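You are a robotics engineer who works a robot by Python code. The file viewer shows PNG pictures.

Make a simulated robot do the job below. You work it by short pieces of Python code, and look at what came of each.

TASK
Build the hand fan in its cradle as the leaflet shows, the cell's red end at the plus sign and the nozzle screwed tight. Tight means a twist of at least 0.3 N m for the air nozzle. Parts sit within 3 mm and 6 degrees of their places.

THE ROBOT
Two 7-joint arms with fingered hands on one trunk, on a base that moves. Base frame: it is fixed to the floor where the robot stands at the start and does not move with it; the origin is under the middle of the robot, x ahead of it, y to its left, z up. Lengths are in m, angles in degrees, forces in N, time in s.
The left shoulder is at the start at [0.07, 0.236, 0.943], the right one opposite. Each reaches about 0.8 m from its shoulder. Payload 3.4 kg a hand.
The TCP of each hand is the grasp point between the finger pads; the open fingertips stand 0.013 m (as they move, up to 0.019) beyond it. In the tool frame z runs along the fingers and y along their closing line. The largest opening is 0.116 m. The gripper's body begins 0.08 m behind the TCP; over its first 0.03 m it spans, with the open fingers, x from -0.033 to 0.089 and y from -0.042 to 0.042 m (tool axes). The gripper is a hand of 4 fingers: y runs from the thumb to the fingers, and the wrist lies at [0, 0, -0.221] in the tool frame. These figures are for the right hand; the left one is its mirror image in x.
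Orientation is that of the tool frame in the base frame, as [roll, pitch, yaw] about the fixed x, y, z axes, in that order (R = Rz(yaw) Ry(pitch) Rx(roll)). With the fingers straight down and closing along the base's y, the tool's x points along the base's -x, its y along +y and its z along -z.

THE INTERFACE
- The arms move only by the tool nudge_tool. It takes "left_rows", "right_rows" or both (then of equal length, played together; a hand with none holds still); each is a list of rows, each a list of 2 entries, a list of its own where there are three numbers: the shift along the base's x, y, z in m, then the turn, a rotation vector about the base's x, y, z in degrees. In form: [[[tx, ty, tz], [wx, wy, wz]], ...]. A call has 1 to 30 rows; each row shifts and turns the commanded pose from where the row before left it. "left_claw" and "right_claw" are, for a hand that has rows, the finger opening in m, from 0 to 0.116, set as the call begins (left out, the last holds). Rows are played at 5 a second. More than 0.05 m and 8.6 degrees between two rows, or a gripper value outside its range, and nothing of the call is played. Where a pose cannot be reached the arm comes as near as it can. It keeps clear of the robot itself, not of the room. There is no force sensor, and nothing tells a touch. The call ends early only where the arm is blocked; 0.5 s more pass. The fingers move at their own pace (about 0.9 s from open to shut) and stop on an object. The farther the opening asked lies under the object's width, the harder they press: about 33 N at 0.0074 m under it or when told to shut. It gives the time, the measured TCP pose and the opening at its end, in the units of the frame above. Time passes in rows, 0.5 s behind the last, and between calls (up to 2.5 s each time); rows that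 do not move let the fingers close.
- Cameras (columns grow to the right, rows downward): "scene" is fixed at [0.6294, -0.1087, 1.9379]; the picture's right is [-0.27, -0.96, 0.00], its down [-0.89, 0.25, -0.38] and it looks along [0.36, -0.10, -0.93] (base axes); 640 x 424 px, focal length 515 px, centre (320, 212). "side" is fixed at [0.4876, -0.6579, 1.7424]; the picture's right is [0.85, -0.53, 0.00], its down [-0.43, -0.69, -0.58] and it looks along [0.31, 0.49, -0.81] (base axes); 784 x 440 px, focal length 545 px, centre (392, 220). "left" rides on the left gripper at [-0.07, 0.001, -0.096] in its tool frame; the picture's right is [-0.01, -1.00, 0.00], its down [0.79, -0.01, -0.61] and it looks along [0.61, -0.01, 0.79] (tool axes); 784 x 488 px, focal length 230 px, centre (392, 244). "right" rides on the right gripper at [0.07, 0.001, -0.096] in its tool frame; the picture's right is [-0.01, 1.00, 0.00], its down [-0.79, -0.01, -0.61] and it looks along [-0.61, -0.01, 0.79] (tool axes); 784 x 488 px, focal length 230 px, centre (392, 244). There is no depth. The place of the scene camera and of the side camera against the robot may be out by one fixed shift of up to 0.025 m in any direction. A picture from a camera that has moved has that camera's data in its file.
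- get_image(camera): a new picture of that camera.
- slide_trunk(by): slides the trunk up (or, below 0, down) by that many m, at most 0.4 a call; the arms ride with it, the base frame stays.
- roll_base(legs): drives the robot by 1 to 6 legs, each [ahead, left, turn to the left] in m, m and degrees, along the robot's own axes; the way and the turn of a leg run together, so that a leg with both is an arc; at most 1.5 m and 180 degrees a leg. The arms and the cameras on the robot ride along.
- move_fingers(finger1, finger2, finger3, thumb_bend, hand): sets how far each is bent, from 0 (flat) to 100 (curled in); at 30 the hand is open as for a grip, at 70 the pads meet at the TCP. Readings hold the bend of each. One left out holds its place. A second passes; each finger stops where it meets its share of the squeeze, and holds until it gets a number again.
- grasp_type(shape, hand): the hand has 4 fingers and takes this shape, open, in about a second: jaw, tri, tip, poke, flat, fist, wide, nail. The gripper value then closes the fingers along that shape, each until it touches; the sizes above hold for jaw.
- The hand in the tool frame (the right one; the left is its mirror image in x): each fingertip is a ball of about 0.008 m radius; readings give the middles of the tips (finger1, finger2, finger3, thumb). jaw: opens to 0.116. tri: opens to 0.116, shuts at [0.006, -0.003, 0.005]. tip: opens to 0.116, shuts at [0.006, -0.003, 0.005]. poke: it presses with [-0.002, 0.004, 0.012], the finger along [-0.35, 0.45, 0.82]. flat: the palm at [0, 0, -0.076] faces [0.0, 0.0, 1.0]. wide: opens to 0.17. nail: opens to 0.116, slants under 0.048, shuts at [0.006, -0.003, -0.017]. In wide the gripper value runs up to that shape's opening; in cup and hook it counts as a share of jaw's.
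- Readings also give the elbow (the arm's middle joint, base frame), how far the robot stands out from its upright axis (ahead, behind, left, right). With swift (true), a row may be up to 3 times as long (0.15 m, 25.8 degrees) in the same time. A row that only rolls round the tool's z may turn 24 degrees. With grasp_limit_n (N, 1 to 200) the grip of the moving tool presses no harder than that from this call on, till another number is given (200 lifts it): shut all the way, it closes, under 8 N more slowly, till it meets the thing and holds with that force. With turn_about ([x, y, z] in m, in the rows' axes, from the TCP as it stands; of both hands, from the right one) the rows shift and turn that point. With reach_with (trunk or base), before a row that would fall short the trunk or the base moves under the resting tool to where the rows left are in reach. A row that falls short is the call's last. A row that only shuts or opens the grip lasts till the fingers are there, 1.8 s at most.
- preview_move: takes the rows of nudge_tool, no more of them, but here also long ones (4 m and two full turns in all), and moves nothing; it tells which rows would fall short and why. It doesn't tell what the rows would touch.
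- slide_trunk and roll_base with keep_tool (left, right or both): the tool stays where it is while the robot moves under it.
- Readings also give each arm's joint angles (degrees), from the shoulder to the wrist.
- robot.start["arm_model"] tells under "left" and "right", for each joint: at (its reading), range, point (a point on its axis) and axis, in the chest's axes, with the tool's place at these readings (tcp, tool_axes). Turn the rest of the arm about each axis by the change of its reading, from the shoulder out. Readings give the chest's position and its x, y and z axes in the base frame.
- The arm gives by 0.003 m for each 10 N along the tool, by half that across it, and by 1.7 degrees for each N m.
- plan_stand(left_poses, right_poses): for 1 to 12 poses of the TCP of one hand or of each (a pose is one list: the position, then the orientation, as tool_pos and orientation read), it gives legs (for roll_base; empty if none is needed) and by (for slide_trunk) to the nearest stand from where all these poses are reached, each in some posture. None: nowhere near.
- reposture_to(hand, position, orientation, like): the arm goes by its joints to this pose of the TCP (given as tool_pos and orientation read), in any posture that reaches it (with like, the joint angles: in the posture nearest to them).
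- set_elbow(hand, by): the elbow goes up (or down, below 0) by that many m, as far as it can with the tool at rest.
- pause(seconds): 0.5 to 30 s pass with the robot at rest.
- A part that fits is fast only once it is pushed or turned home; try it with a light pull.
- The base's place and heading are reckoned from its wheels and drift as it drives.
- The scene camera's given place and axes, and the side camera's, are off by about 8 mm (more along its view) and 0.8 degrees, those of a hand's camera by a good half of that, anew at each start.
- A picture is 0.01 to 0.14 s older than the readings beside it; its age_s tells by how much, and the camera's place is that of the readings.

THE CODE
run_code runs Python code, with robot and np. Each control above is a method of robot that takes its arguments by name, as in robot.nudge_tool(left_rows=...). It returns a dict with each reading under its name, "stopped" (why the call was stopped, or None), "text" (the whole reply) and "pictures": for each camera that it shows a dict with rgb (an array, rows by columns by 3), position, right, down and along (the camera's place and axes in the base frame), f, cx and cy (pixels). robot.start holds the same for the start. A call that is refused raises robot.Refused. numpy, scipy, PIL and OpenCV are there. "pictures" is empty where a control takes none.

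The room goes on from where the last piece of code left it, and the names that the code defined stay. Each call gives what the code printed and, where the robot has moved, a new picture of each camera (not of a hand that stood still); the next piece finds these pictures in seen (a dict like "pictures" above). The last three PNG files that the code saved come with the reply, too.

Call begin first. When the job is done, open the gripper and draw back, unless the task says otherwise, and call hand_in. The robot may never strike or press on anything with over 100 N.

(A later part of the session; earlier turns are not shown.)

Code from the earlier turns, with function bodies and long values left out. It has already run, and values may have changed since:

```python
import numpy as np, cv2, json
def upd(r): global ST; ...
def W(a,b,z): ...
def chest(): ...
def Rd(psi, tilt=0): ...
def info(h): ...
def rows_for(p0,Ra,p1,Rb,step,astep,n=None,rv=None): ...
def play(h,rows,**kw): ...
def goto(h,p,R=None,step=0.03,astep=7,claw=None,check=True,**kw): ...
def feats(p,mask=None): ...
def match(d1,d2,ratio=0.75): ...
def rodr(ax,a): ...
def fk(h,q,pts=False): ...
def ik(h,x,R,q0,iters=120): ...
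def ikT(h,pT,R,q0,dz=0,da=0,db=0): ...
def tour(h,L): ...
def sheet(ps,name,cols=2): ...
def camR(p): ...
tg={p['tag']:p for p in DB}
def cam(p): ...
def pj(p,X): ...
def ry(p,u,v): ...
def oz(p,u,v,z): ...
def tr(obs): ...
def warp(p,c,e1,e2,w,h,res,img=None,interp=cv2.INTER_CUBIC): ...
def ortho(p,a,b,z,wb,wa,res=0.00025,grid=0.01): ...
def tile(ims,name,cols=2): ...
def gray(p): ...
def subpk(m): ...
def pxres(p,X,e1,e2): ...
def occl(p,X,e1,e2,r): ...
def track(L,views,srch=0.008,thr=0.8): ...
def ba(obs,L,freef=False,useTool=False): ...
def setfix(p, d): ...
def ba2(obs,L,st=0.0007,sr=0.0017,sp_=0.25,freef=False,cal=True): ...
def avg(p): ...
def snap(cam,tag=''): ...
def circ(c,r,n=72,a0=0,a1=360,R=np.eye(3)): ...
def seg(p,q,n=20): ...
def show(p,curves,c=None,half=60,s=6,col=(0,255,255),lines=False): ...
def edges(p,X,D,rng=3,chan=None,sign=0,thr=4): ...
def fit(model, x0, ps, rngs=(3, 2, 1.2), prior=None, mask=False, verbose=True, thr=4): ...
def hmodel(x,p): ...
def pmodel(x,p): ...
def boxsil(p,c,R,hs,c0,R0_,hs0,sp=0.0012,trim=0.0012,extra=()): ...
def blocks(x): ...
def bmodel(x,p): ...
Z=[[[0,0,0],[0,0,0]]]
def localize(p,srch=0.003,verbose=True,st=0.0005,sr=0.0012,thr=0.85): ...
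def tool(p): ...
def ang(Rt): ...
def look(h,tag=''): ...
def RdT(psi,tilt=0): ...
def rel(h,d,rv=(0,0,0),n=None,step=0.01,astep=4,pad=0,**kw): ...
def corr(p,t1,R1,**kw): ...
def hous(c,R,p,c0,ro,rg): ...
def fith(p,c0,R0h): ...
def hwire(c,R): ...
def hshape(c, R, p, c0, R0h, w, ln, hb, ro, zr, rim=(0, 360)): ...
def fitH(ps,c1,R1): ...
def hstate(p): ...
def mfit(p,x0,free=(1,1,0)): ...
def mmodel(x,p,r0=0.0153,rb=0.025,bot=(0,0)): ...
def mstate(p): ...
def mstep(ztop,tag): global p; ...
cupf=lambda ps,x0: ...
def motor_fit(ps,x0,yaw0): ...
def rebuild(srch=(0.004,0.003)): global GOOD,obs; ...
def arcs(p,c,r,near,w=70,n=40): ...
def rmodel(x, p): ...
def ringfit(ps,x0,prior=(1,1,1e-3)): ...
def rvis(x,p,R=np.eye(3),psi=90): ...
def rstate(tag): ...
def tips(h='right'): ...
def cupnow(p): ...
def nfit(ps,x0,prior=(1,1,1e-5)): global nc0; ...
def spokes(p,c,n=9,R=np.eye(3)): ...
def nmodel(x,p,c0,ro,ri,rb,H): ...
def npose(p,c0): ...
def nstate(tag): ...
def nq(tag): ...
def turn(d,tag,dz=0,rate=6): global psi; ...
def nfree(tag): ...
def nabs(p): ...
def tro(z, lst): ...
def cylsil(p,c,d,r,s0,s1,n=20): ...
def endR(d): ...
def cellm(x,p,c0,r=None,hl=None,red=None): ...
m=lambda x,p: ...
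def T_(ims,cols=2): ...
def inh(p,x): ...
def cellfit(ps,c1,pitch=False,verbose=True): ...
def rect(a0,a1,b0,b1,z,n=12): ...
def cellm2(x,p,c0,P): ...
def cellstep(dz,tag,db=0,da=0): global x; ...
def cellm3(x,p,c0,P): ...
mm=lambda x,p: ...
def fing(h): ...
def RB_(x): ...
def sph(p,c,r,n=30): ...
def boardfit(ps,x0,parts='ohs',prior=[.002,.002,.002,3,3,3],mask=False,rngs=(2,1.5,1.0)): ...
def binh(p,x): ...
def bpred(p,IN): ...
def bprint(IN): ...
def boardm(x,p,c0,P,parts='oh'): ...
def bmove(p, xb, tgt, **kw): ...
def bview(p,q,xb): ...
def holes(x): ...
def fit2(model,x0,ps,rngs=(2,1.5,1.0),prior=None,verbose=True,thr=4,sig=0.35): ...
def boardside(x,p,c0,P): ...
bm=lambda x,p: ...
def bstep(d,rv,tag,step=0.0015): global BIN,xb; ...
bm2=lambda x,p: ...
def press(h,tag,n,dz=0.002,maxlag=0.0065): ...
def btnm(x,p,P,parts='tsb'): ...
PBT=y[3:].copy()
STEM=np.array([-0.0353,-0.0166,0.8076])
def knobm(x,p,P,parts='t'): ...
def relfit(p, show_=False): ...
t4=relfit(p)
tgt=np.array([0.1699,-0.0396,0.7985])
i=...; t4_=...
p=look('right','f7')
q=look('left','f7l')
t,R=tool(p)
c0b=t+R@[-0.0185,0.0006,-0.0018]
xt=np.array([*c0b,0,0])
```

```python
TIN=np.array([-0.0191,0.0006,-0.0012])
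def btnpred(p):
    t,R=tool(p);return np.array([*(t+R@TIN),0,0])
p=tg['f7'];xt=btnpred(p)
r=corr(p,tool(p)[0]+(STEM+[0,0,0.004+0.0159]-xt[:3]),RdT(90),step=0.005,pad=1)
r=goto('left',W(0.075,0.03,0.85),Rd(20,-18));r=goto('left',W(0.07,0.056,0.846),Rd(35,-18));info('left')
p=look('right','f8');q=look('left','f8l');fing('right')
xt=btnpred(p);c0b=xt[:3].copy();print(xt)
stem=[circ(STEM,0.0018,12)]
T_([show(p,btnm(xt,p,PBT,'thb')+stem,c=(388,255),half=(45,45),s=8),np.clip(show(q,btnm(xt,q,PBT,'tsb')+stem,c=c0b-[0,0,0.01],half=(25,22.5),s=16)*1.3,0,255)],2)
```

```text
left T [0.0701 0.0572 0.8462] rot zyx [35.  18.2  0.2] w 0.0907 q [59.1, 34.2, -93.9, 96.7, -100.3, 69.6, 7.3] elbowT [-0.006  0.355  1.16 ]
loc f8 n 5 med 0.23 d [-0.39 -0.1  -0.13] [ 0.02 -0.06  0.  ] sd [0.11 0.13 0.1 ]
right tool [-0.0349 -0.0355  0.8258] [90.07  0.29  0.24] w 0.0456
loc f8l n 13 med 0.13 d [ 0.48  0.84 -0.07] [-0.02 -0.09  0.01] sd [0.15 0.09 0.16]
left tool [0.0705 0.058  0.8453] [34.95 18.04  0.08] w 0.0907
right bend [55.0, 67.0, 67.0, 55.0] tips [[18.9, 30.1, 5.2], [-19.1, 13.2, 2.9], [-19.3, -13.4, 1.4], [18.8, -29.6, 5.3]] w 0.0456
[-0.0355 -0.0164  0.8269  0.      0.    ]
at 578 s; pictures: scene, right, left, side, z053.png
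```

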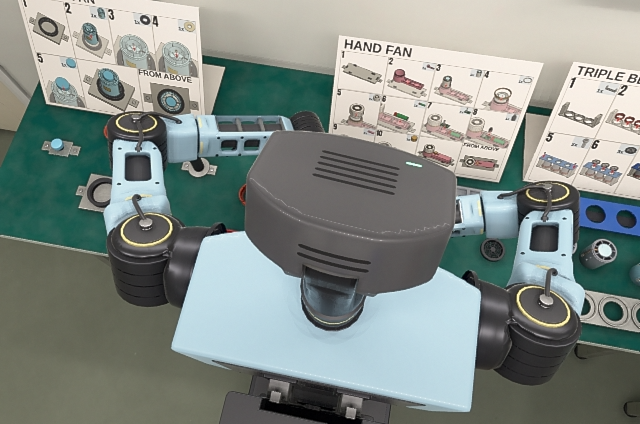

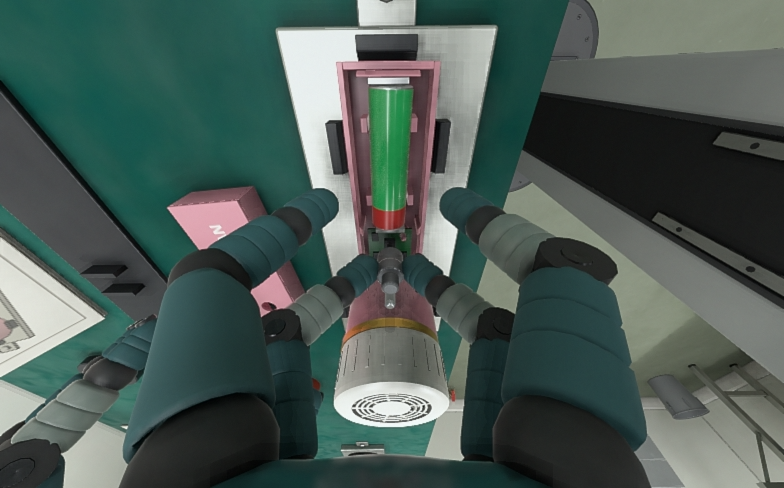

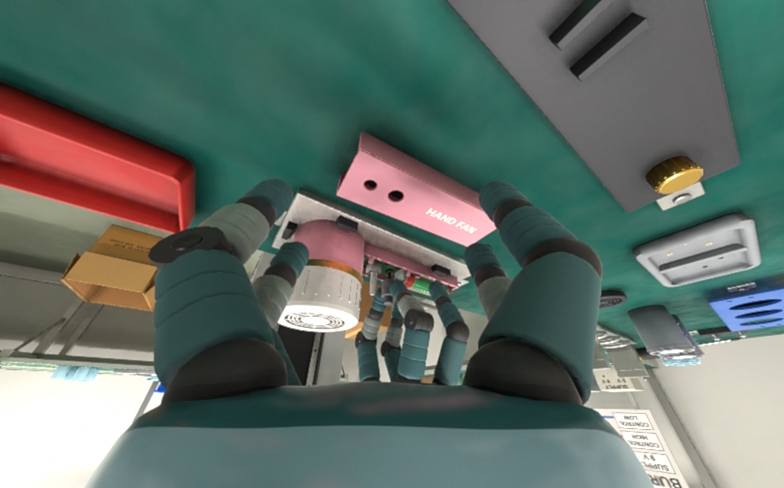

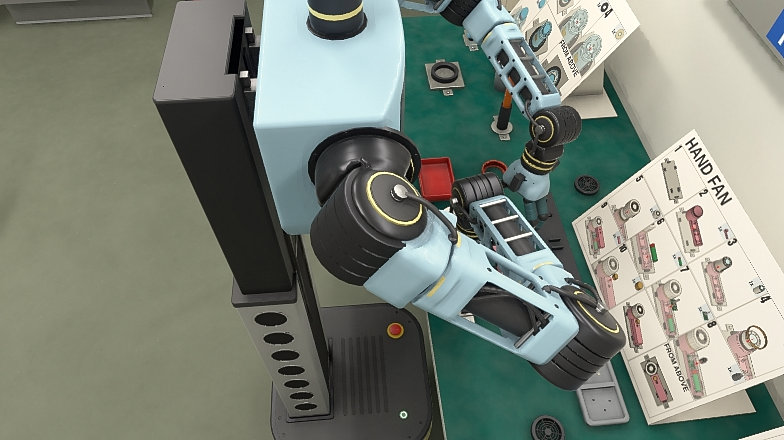

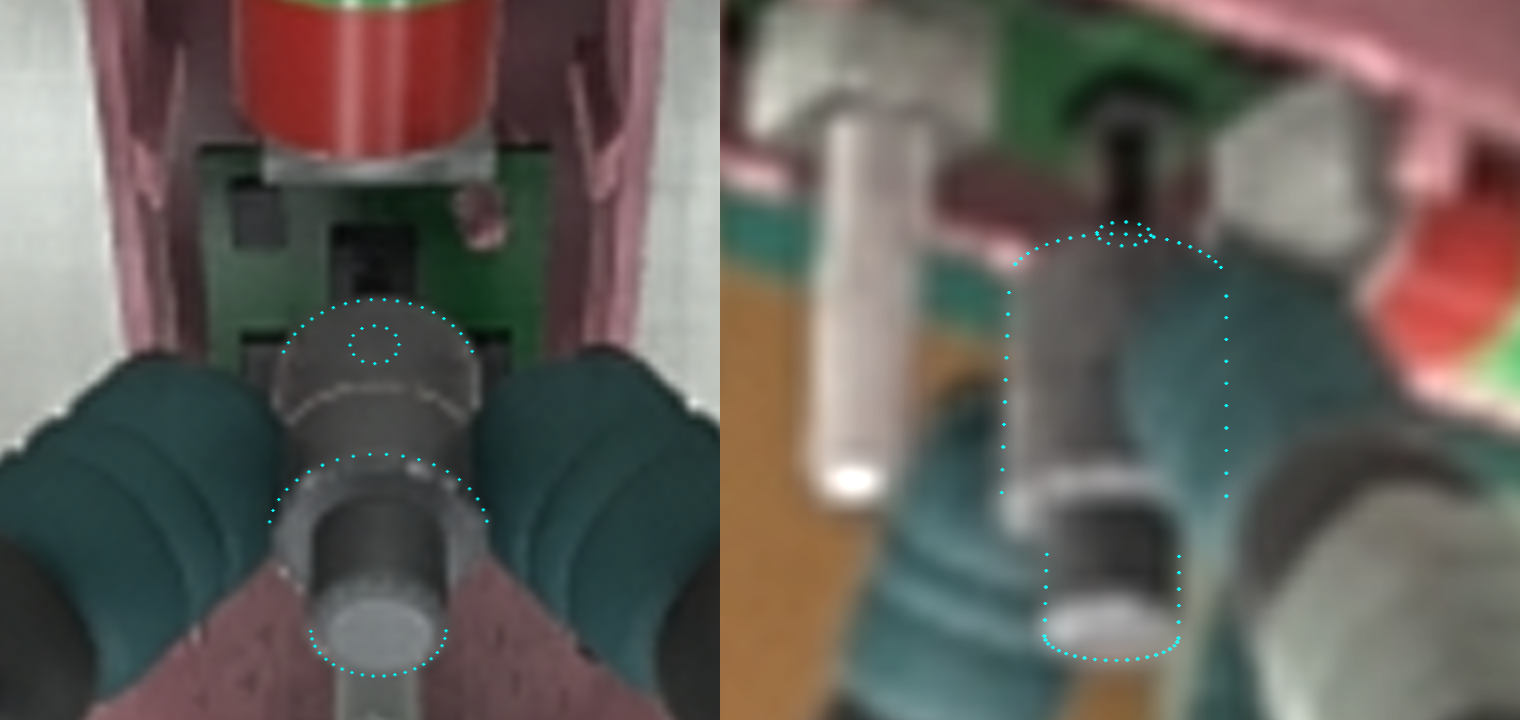

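```python
ZC=tool(tg['f8'])[0][2]
def tstep(d,tag,view=True):
    global ZC
    r=rel('right',d,step=0.0015,pad=1);ZC+=d[2]
    p=localize(snap('right',tag));q=localize(snap('left',tag+'l'));fing('right')
    xt=btnpred(p);print('   button-stem',((xt[:3]-STEM-[0,0,0.0159])*1e3).round(2),'lag %.1f'%((tool(p)[0][2]-ZC)*1e3))
    if view: T_([show(p,btnm(xt,p,PBT,'thb'),c=(388,255),half=(45,45),s=8),np.clip(show(q,btnm(xt,q,PBT,'ts'),c=np.array([-0.0353,-0.0166,0.812]),half=(25,22.5),s=16)*1.3,0,255)],2)
tstep([0.0001,-0.0001,-0.0025],'f9',False)
tstep([0,0,-0.0025],'f10')
```

```text
loc f9 n 6 med 0.2 d [-0.02  0.7  -0.09] [ 0.03 -0.05  0.03] sd [0.11 0.13 0.1 ]
loc f9l n 13 med 0.19 d [ 0.43  0.87 -0.08] [-0.   -0.07  0.03] sd [0.15 0.09 0.16]
right bend [55.0, 67.0, 67.0, 55.0] tips [[18.9, 30.1, 5.2], [-19.1, 13.2, 2.9], [-19.3, -13.4, 1.4], [18.8, -29.6, 5.3]] w 0.0456
   button-stem [ 0.49 -0.31  1.24] lag 0.3
loc f10 n 5 med 0.27 d [-0.07  0.05  0.88] [ 0.02 -0.06  0.02] sd [0.11 0.13 0.1 ]
loc f10l n 13 med 0.13 d [ 0.48  0.88 -0.02] [-0.01 -0.08  0.02] sd [0.14 0.09 0.16]
right bend [55.0, 67.0, 67.0, 55.0] tips [[18.9, 30.1, 5.2], [-19.1, 13.2, 2.9], [-19.3, -13.4, 1.4], [18.8, -29.6, 5.3]] w 0.0456
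   button-stem [ 0.21 -0.1  -0.86] lag 0.7
at 580 s; pictures: scene, right, side, z054.png
```

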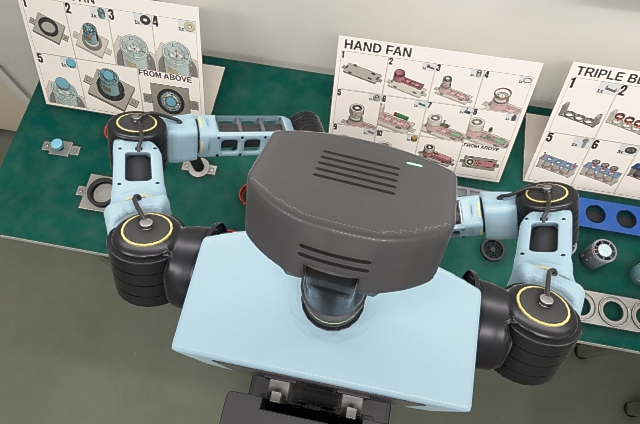

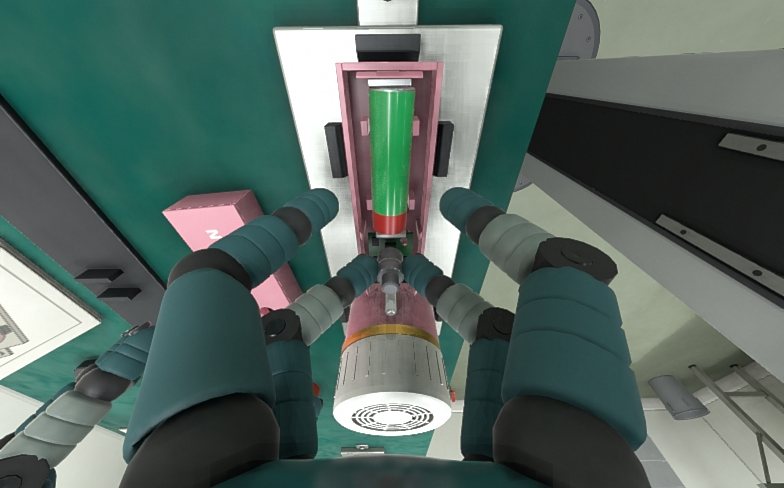

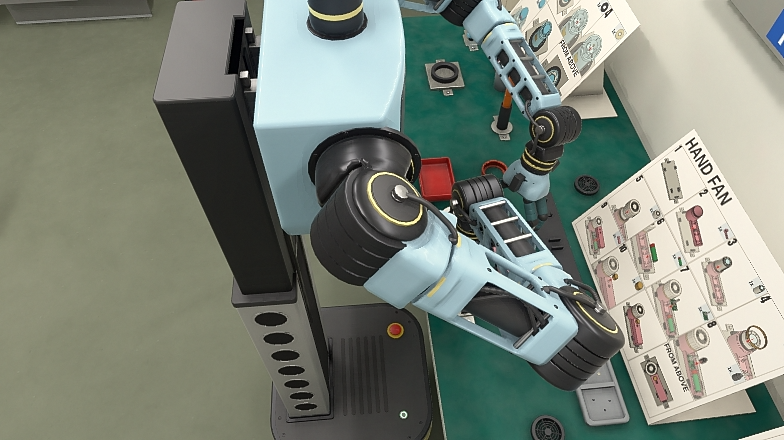

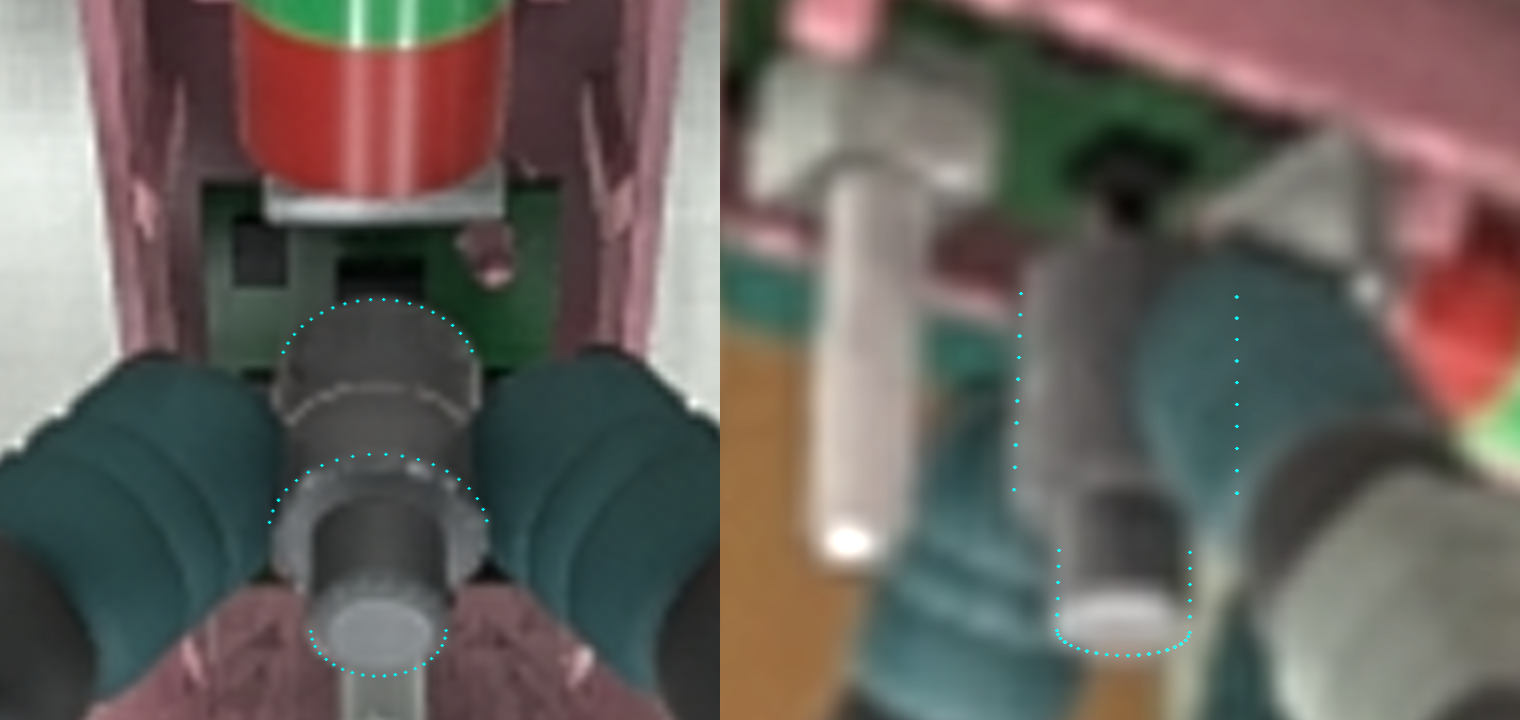

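```python
tstep([0,0,-0.002],'f11',False)
tstep([0,0,-0.002],'f12')
```

```text
loc f11 n 5 med 0.17 d [-0.27  0.01  0.05] [ 0.01 -0.01  0.05] sd [0.11 0.12 0.09]
loc f11l n 13 med 0.15 d [ 0.54  0.98 -0.03] [-0.02 -0.07  0.02] sd [0.14 0.09 0.16]
right bend [55.0, 67.0, 67.0, 55.0] tips [[18.9, 30.1, 5.2], [-19.1, 13.2, 2.9], [-19.3, -13.4, 1.4], [18.8, -29.6, 5.3]] w 0.0456
   button-stem [ 0.09  0.04 -2.87] lag 0.7
loc f12 n 5 med 0.3 d [-1.   -0.49 -0.23] [ 0.02 -0.05 -0.  ] sd [0.11 0.12 0.09]
loc f12l n 13 med 0.13 d [ 0.51  0.88 -0.04] [-0.01 -0.07  0.02] sd [0.13 0.09 0.16]
right bend [55.0, 67.0, 67.0, 55.0] tips [[18.9, 30.1, 5.2], [-19.1, 13.2, 2.9], [-19.3, -13.4, 1.4], [18.8, -29.6, 5.3]] w 0.0456
   button-stem [ 0.23 -0.5  -5.53] lag 0.0
at 582 s; pictures: scene, right, side, z055.png
```

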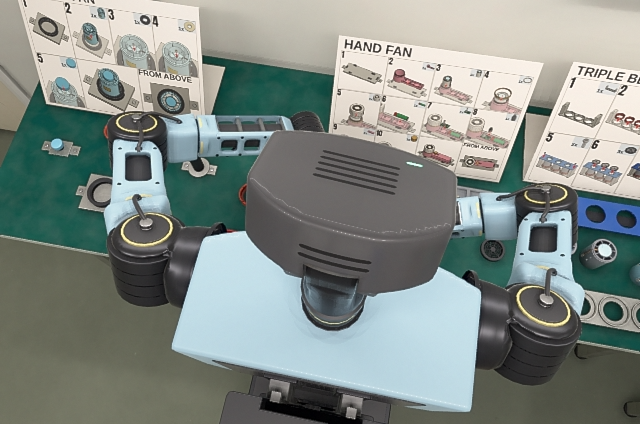

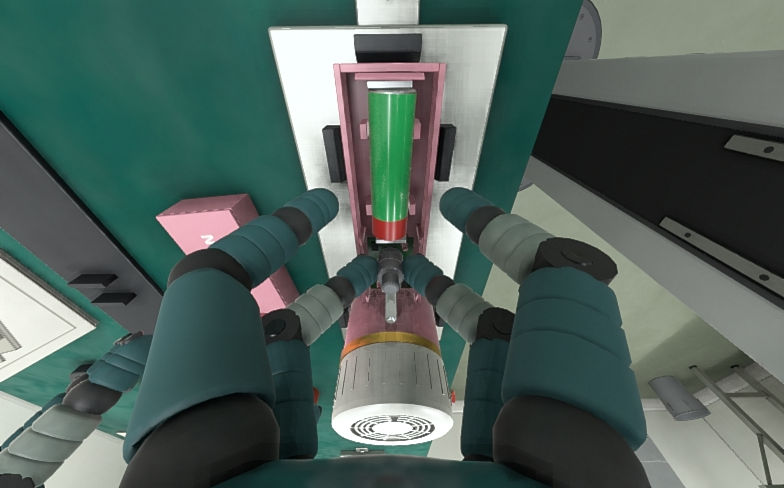

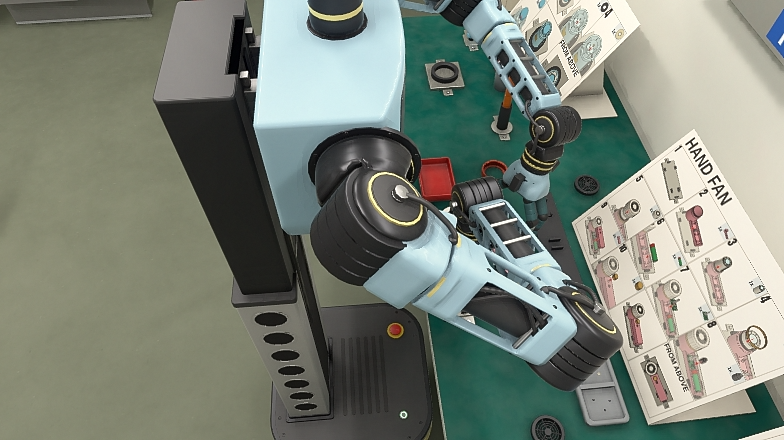

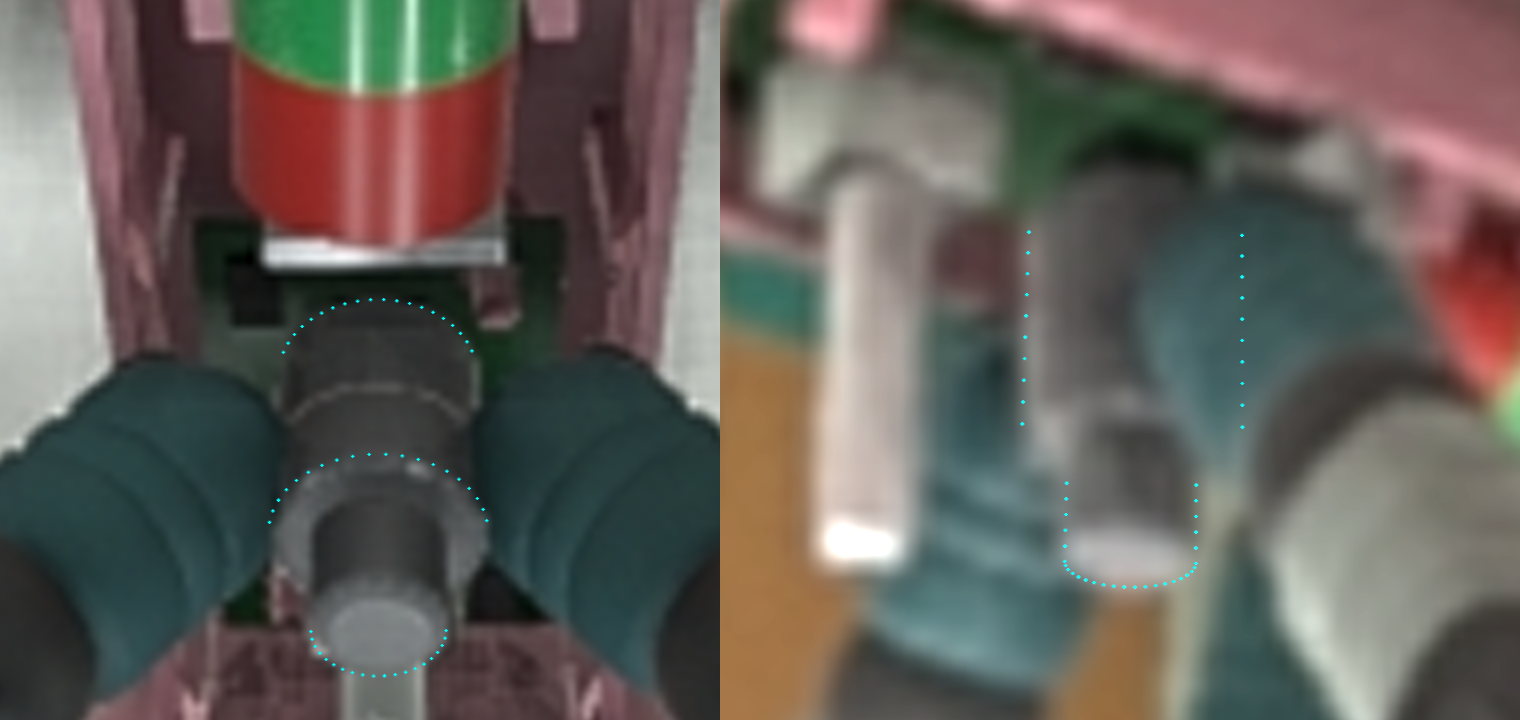

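```python
tstep([0,0.0002,-0.0015],'f13',False)
tstep([0,0,-0.0015],'f14',False)
tstep([0,0,-0.0015],'f15')
```

```text
loc f13 n 5 med 0.23 d [0.17 0.47 0.35] [ 0.04 -0.08  0.06] sd [0.11 0.12 0.09]
loc f13l n 13 med 0.16 d [ 0.44  0.88 -0.06] [-0.01 -0.08  0.02] sd [0.14 0.09 0.16]
right bend [55.0, 67.0, 67.0, 55.0] tips [[18.9, 30.1, 5.2], [-19.1, 13.2, 2.9], [-19.3, -13.4, 1.4], [18.8, -29.6, 5.3]] w 0.0456
   button-stem [ 0.19 -0.36 -6.88] lag 0.2
loc f14 n 5 med 0.29 d [-0.43  0.62  0.94] [ 0.03 -0.04  0.07] sd [0.11 0.12 0.09]
loc f14l n 13 med 0.14 d [ 0.46  0.9  -0.02] [-0.01 -0.08  0.04] sd [0.13 0.09 0.16]
right bend [55.0, 67.0, 67.0, 55.0] tips [[18.9, 30.1, 5.2], [-19.1, 13.2, 2.9], [-19.3, -13.4, 1.4], [18.8, -29.6, 5.3]] w 0.0456
   button-stem [ 0.42 -0.19 -8.31] lag 0.2
loc f15 n 3 med 0.2 d [-0.28 -0.3  -0.1 ] [ 0.04 -0.07 -0.05] sd [0.2  0.19 0.31]
loc f15l n 13 med 0.15 d [ 0.42  0.95 -0.07] [-0.01 -0.07  0.05] sd [0.14 0.09 0.16]
right bend [55.0, 67.0, 67.0, 55.0] tips [[18.9, 30.1, 5.2], [-19.1, 13.2, 2.9], [-19.3, -13.4, 1.4], [18.8, -29.6, 5.3]] w 0.0456
   button-stem [ 0.65  0.41 -9.35] lag 0.6
at 584 s; pictures: scene, right, side, z056.png
```

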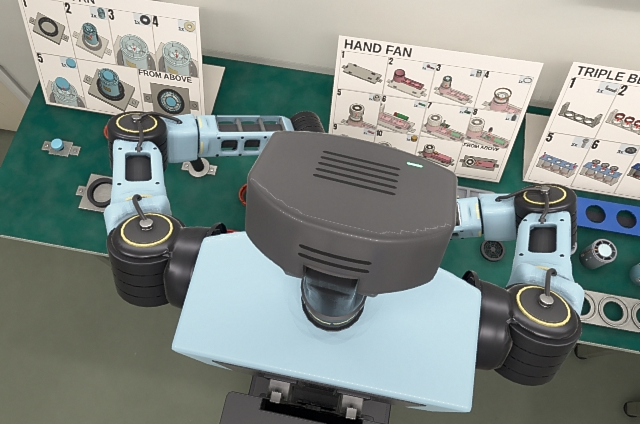

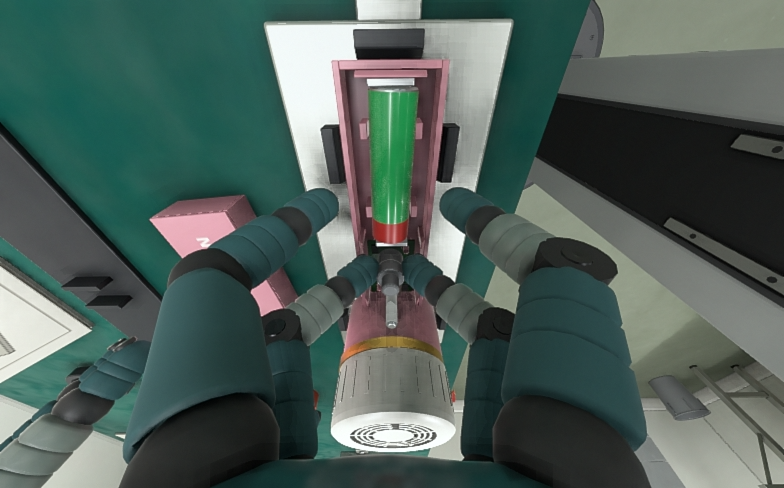

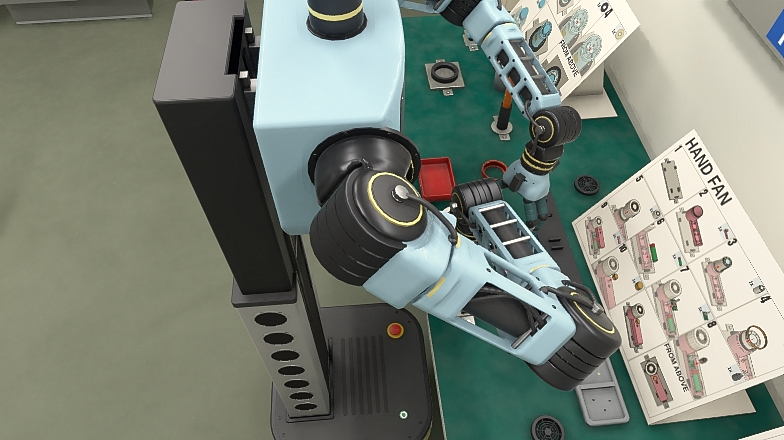

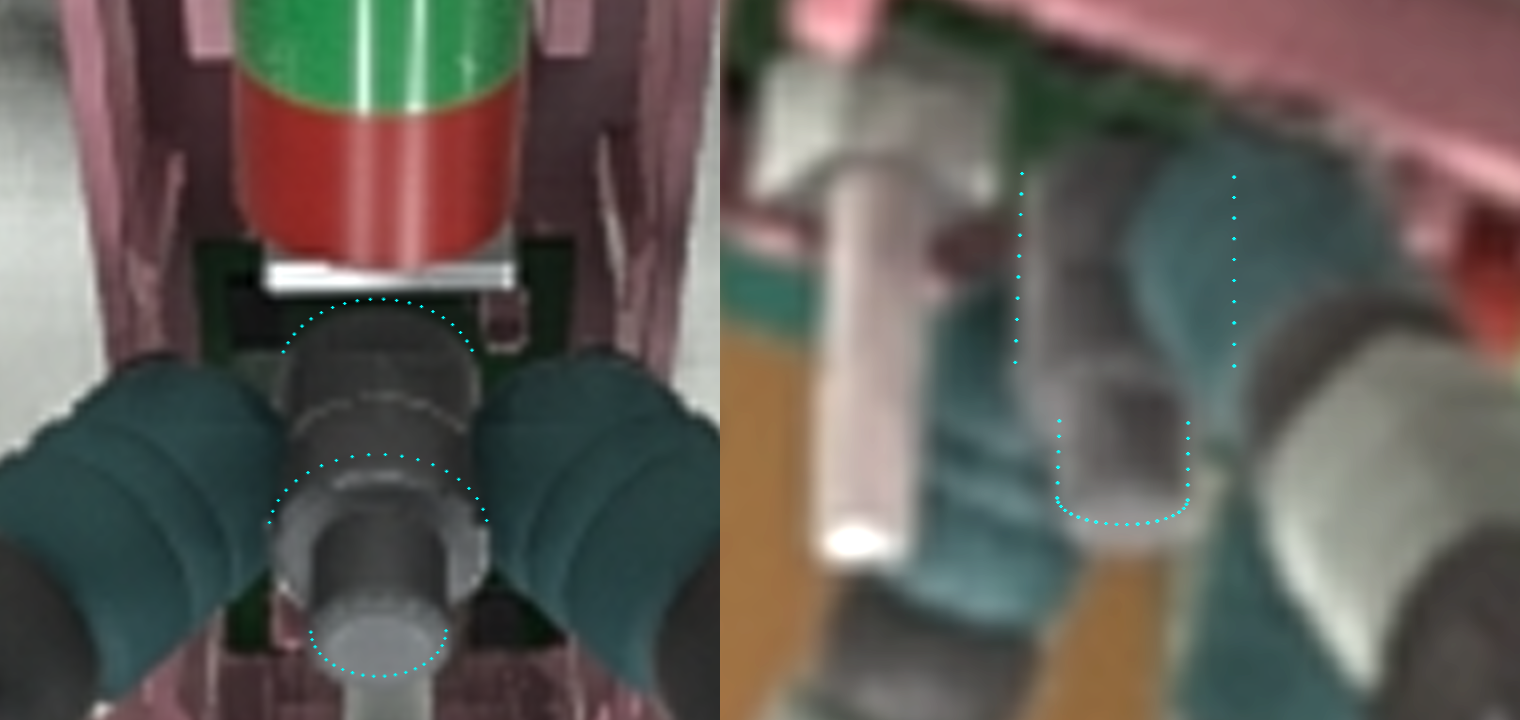

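```python
r=upd(robot.move_fingers(finger2=61,finger3=61,hand='right'));r=upd(robot.pause(seconds=0.6));fing('right')
r=rel('right',[0,0,0.030],step=0.006,pad=1)
p=look('right','f16');q=look('left','f16l')
c0b=np.array([-0.0353,-0.0166,0.816])
tm=lambda x,p:btnm(x,p,PBT,'th' if p['cam']=='right' else 'ts')
xt=fit2(tm,[*c0b,0,0],[p,q],prior=[.001,.001,.0015,2,2])
T_([show(p,tm(xt,p),c=c0b,half=(45,45),s=8),np.clip(show(q,tm(xt,q),c=np.array([-0.0353,-0.0166,0.812]),half=(25,22.5),s=16)*1.3,0,255)],2)
r=play('right',Z*3,right_claw=0.0,grasp_limit_n=30);fing('right')
p=look('right','f17')
r=corr(p,[xt[0]+0.0003,xt[1]-0.0187,0.8395],RdT(90),step=0.004,pad=1)
p=look('right','f18');q=look('left','f18l')
T_([show(p,[],c=(388,255),half=(45,45),s=8),np.clip(show(q,[],c=np.array([-0.0353,-0.0166,0.82]),half=(25,22.5),s=16)*1.3,0,255)],2)
```

```text
right bend [55.0, 63.0, 61.0, 55.0] tips [[18.9, 30.1, 5.2], [-19.0, 18.5, 0.4], [-18.9, -20.8, 1.8], [18.8, -29.6, 5.3]] w 0.0456
loc f16 n 9 med 0.19 d [-0.23  0.89  0.59] [ 0.01 -0.07  0.02] sd [0.11 0.14 0.1 ]
right tool [-0.0341 -0.0355  0.8421] [90.03  0.26  0.27] w 0.0456
loc f16l n 13 med 0.17 d [ 0.44  0.9  -0.11] [-0.01 -0.06  0.04] sd [0.15 0.09 0.16]
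left tool [0.0702 0.0577 0.8453] [34.92 18.07  0.13] w 0.0907
fit2 [-0.0354 -0.0164  0.8158 -0.0897  0.8966] sd [0.0002 0.0002 0.0002 1.3052 1.4392] n 85 med 0.208
right bend [71.0, 72.0, 71.0, 72.0] tips [[19.3, 5.8, 4.1], [-19.0, 2.7, 4.3], [-19.1, -6.4, 4.1], [19.1, -3.3, 3.1]] w 0.0
loc f17 n 9 med 0.14 d [-0.16  0.79  0.55] [ 0.04 -0.07  0.05] sd [0.11 0.14 0.08]
right tool [-0.034  -0.0353  0.8422] [90.07  0.23  0.27] w 0.0
loc f18 n 9 med 0.19 d [0.18 0.74 0.73] [ 0.01 -0.06  0.06] sd [0.1  0.14 0.08]
right tool [-0.0346 -0.0353  0.84  ] [90.07  0.17 -0.23] w 0.0
loc f18l n 13 med 0.17 d [ 0.44  0.9  -0.13] [-0.01 -0.07  0.04] sd [0.15 0.09 0.16]
left tool [0.0702 0.0577 0.8453] [34.92 18.07  0.13] w 0.0907
at 590 s; pictures: scene, right, side, z057.png, z058.png
```

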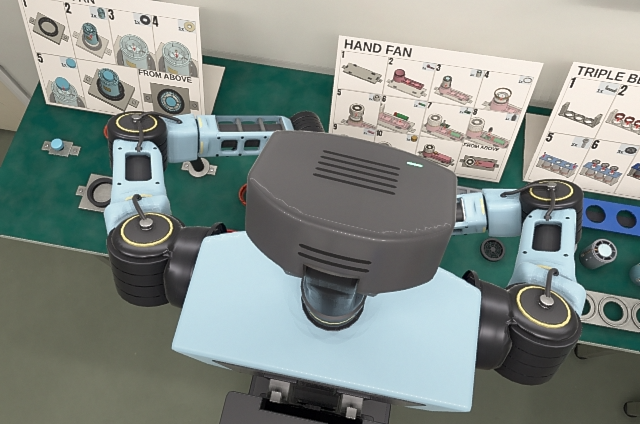

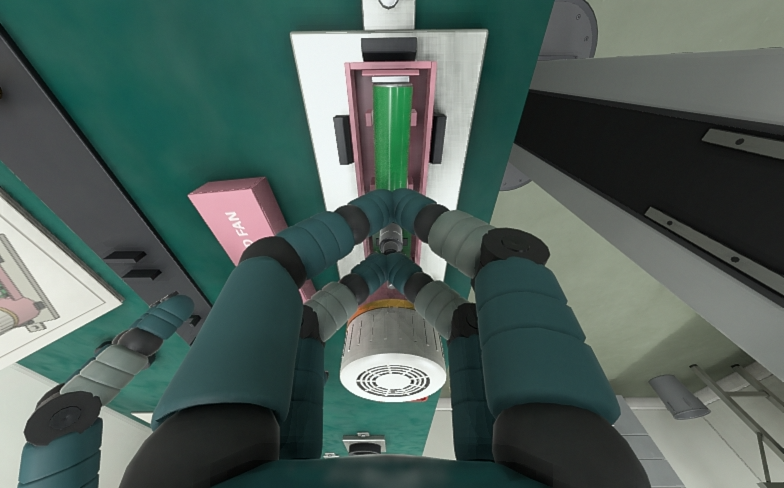

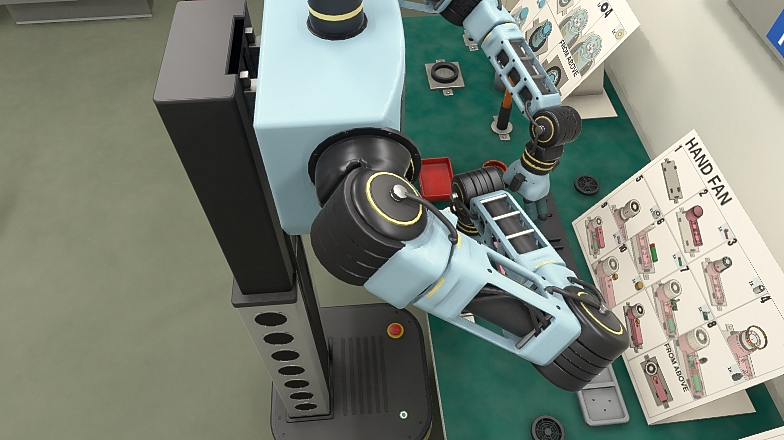

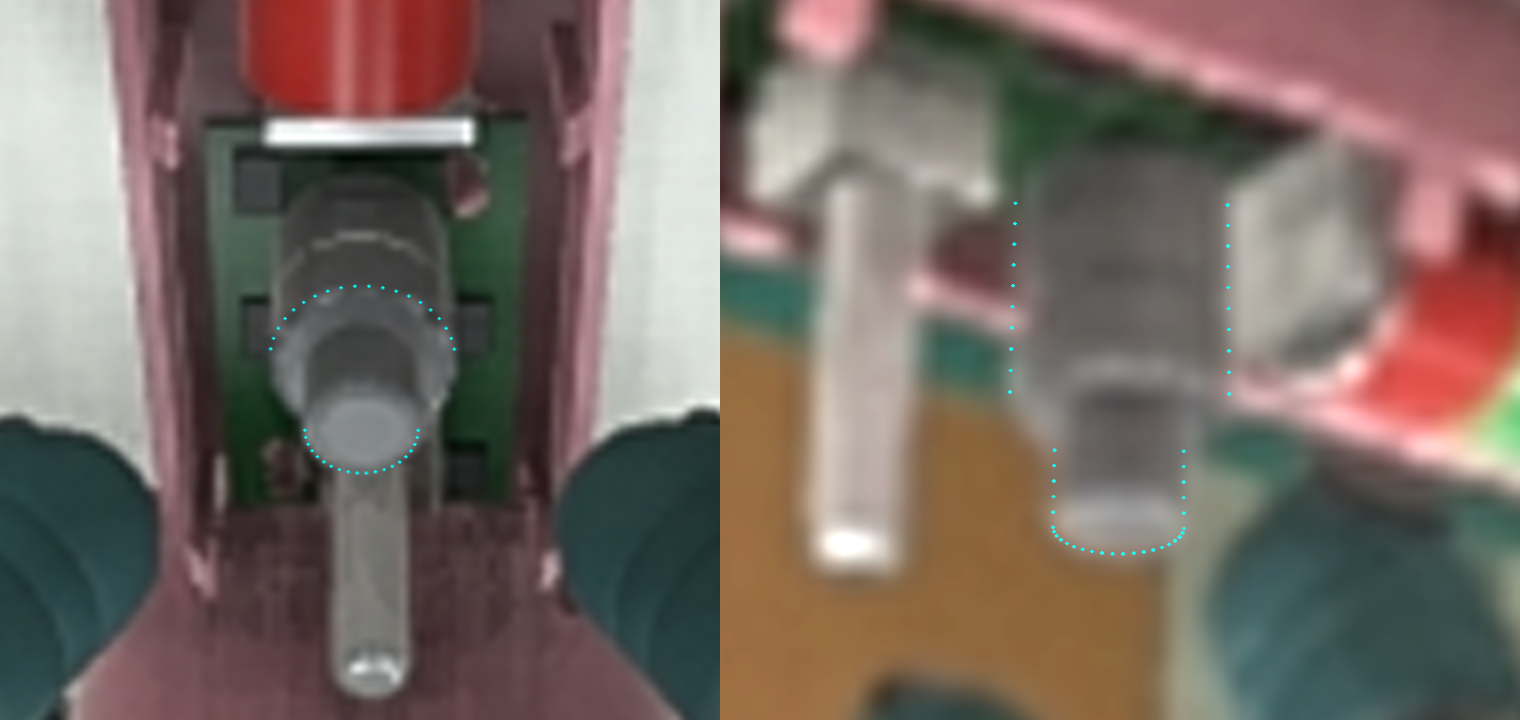

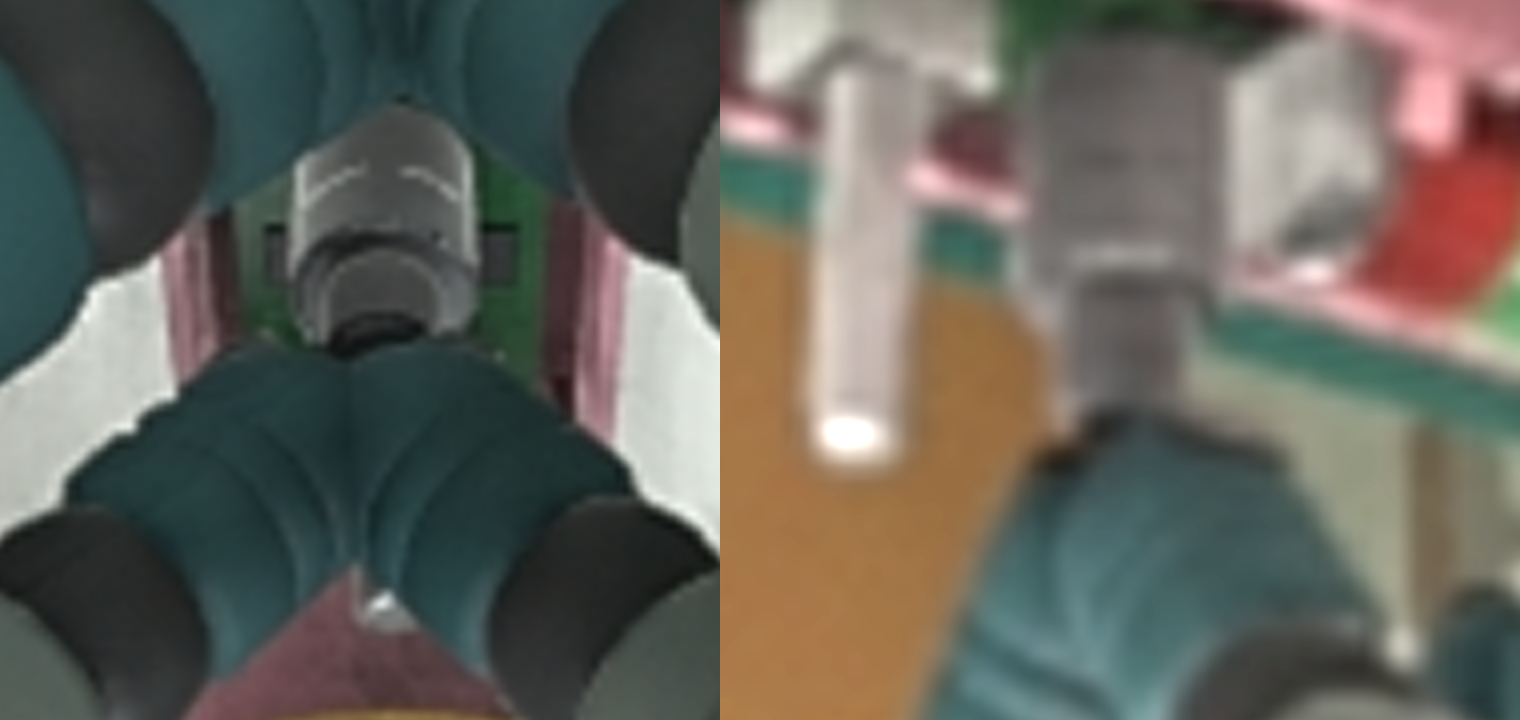

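```python
r=rel('right',[-0.0018,0,0],n=1,pad=1)
tot=press('right','f19',7,0.002,0.0052)
q=look('left','f19l')
r=rel('right',[0.001,0,tot+0.003],step=0.004,pad=1)
r=play('right',Z*2,right_claw=0.05)
p=look('right','f20');q=look('left','f20l')
xt=fit2(tm,[*c0b,0,0],[p,q],prior=[.001,.001,.0015,2,2])
T_([np.clip(show(tg[t],[],c=pj(q,[-0.0353,-0.0166,0.812]),half=(18,22.5),s=16)*1.3,0,255) for t in ['f18l','f19l','f20l']],3)
```

```text
loc f19_s n 9 med 0.18 d [-0.24  0.2   0.05] [ 0.   -0.02  0.04] sd [0.1  0.14 0.09]
loc f19_0 n 6 med 0.26 d [-1.04 -0.9  -0.17] [ 0.01 -0.07 -0.02] sd [0.12 0.14 0.1 ]
   cmd 0.8375 [-0.0368 -0.0341  0.8374] lag -0.1 0.0 None
loc f19_1 n 7 med 0.14 d [-0.2  -0.33  0.22] [-0.05  0.    0.06] sd [0.11 0.14 0.1 ]
   cmd 0.8355 [-0.0369 -0.0347  0.8368] lag 1.3 0.0 None
loc f19_2 n 7 med 0.11 d [-0.18  0.04  0.48] [ 0.03 -0.05  0.02] sd [0.11 0.14 0.1 ]
   cmd 0.8335 [-0.037  -0.0344  0.8365] lag 3.1 0.0 None
loc f19_3 n 7 med 0.28 d [-0.28  0.1  -0.1 ] [ 0.   -0.04  0.02] sd [0.11 0.14 0.12]
   cmd 0.8315 [-0.037  -0.0344  0.8364] lag 5.0 0.0 None
loc f19_4 n 8 med 0.21 d [-0.11  0.38  0.12] [-0.02  0.01  0.07] sd [0.1  0.14 0.1 ]
   cmd 0.8295 [-0.037  -0.0345  0.8362] lag 6.8 0.0 None
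loc f19l n 13 med 0.17 d [-0.3  -0.37  0.35] [-0.03 -0.03  0.07] sd [0.15 0.1  0.16]
left tool [0.0698 0.0577 0.8454] [34.92 18.09  0.12] w 0.0907
loc f20 n 8 med 0.13 d [-0.23  0.51  0.26] [ 0.01 -0.02  0.09] sd [0.11 0.14 0.09]
right tool [-0.036  -0.0344  0.8429] [90.09 -0.03 -0.13] w 0.0493
loc f20l n 13 med 0.16 d [-0.23 -0.68 -0.05] [-0.   -0.02  0.02] sd [0.15 0.09 0.16]
left tool [0.0702 0.0578 0.8453] [34.93 18.11  0.13] w 0.0907
fit2 [-0.0353 -0.0164  0.8159  0.3757  0.5209] sd [0.0002 0.0002 0.0002 1.3381 1.433 ] n 88 med 0.179
at 596 s; pictures: scene, right, side, z059.png
```

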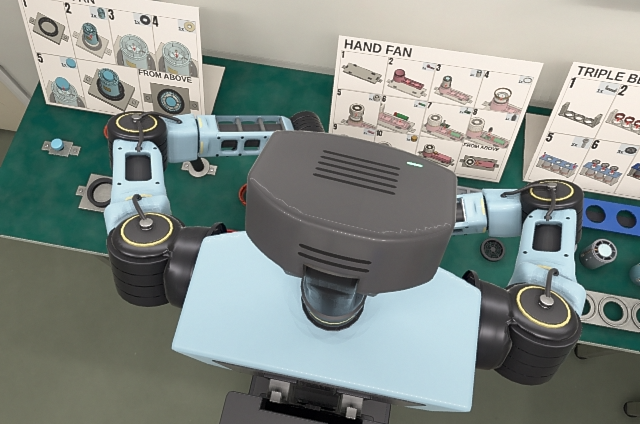

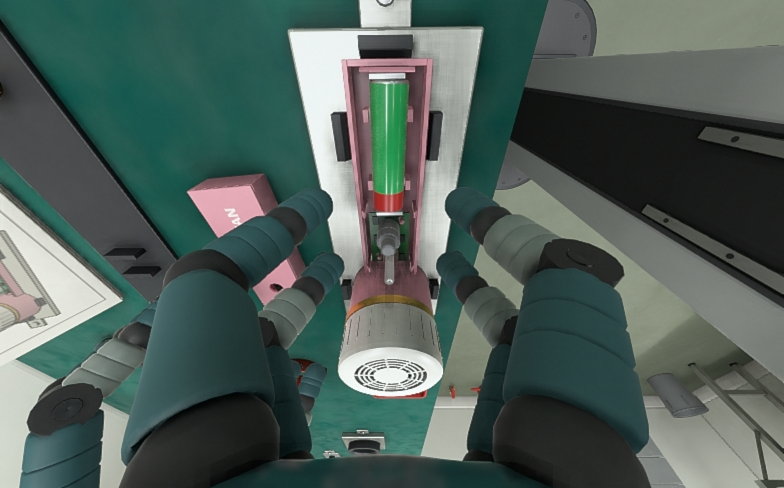

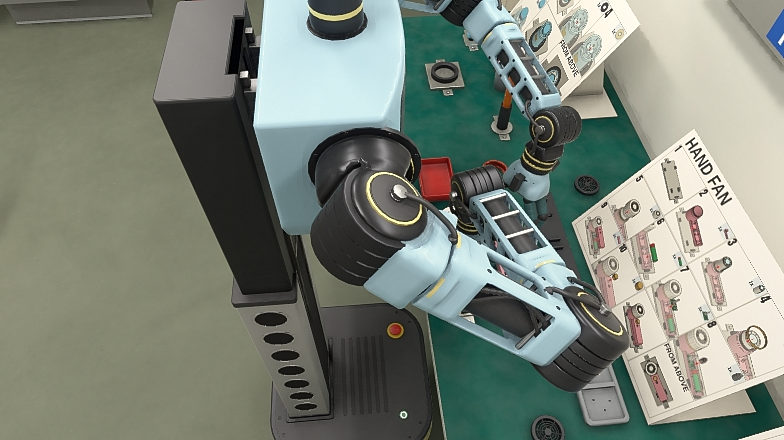

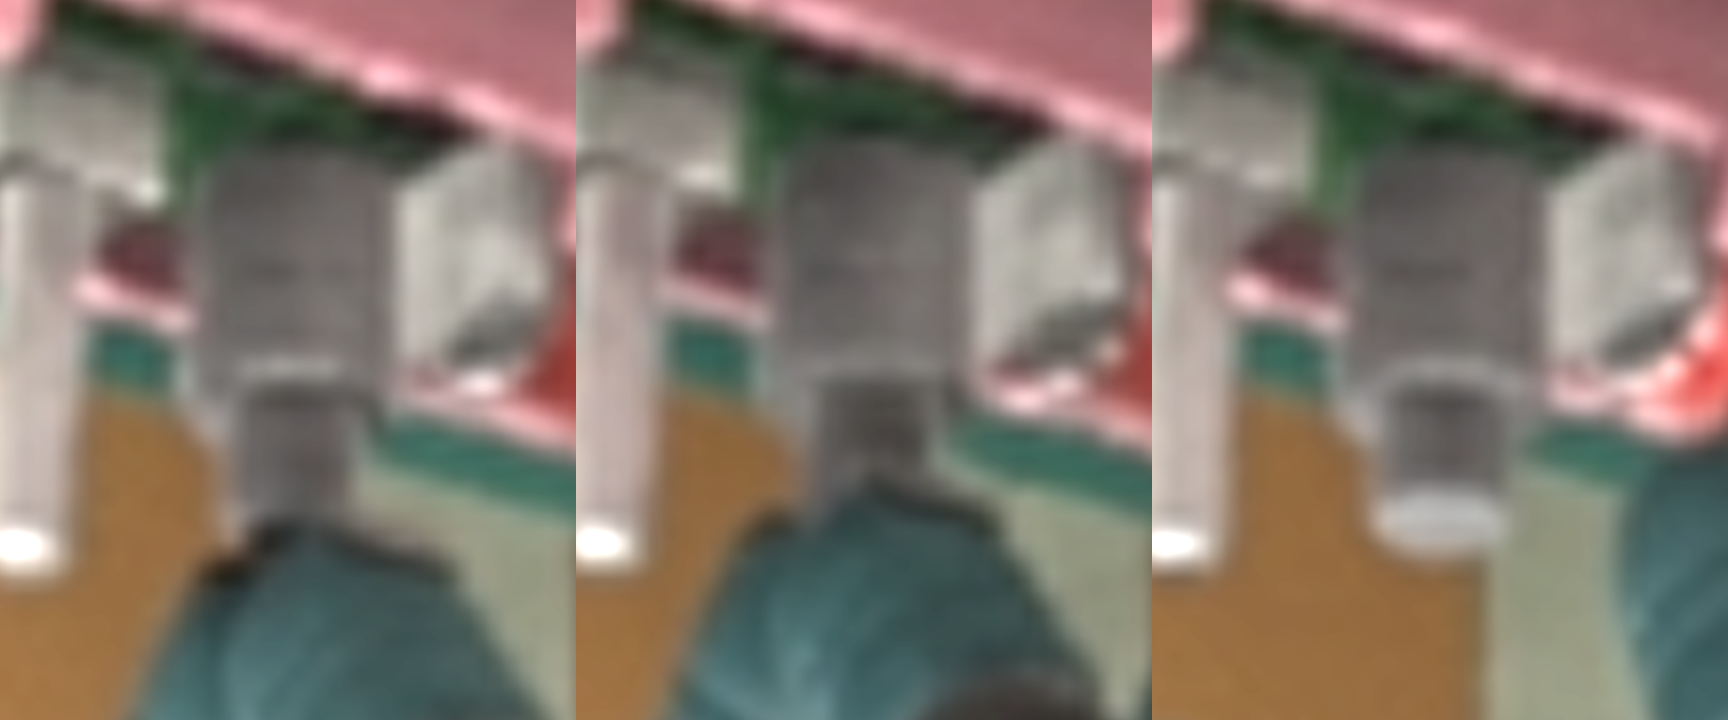

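```python
r=goto('left',W(0.065,0.10,0.86),Rd(70,-12),claw=0.08);r=goto('left',W(0.055,0.115,0.835),Rd(95,-10));look('left','cv0')
r=goto('left',W(0.055,0.045,0.85),Rd(95,0));look('left','cv1')
r=goto('left',W(0.05,0.17,0.90),Rd(70,-10));info('left')
r=goto('right',W(-0.03,-0.04,0.87),Rd(90,0),claw=0.07)
r=goto('right',W(0.062,-0.02,0.85),Rd(94.7,0));look('right','cv2')
r=goto('right',W(0.058,0.06,0.85),Rd(94.7,0))
if r is not None: look('right','cv3')
ts=[t for t in ['cv0','cv1','cv2','cv3','f7l','d25'] if t in tg]
T_([ortho(tg[t],0.06,0.02,0.799,0.16,0.07,0.0002,0.01) for t in ts],2)
```

```text
loc cv0 n 25 med 0.18 d [-0.6  -0.31  0.24] [-0.02 -0.04 -0.03] sd [0.1  0.08 0.08]
left tool [0.0544 0.1159 0.835 ] [94.78  9.84  0.28] w 0.0799
loc cv1 n 30 med 0.13 d [ 0.34 -0.1   0.54] [ 0.07  0.07 -0.02] sd [0.07 0.06 0.05]
left tool [0.0544 0.0459 0.8511] [94.91  0.01 -0.12] w 0.0798
left T [0.0497 0.1706 0.8993] rot zyx [70.3 10.2 -0.2] w 0.08 q [58.3, 64.2, -89.8, 124.6, -110.6, 67.9, 42.6] elbowT [-0.088  0.458  1.212]
loc cv2 n 13 med 0.2 d [-0.56  0.15 -0.66] [-0.07 -0.12 -0.01] sd [0.15 0.13 0.14]
right tool [ 0.0622 -0.0188  0.8484] [94.26 -0.48 -0.2 ] w 0.0702
loc cv3 n 11 med 0.15 d [-0.21  1.02  0.36] [ 0.03 -0.07 -0.  ] sd [0.1  0.15 0.12]
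right tool [0.0576 0.0581 0.85  ] [95.25  0.17  0.05] w 0.0702
at 606 s; pictures: scene, right, left, side, z060.png
```

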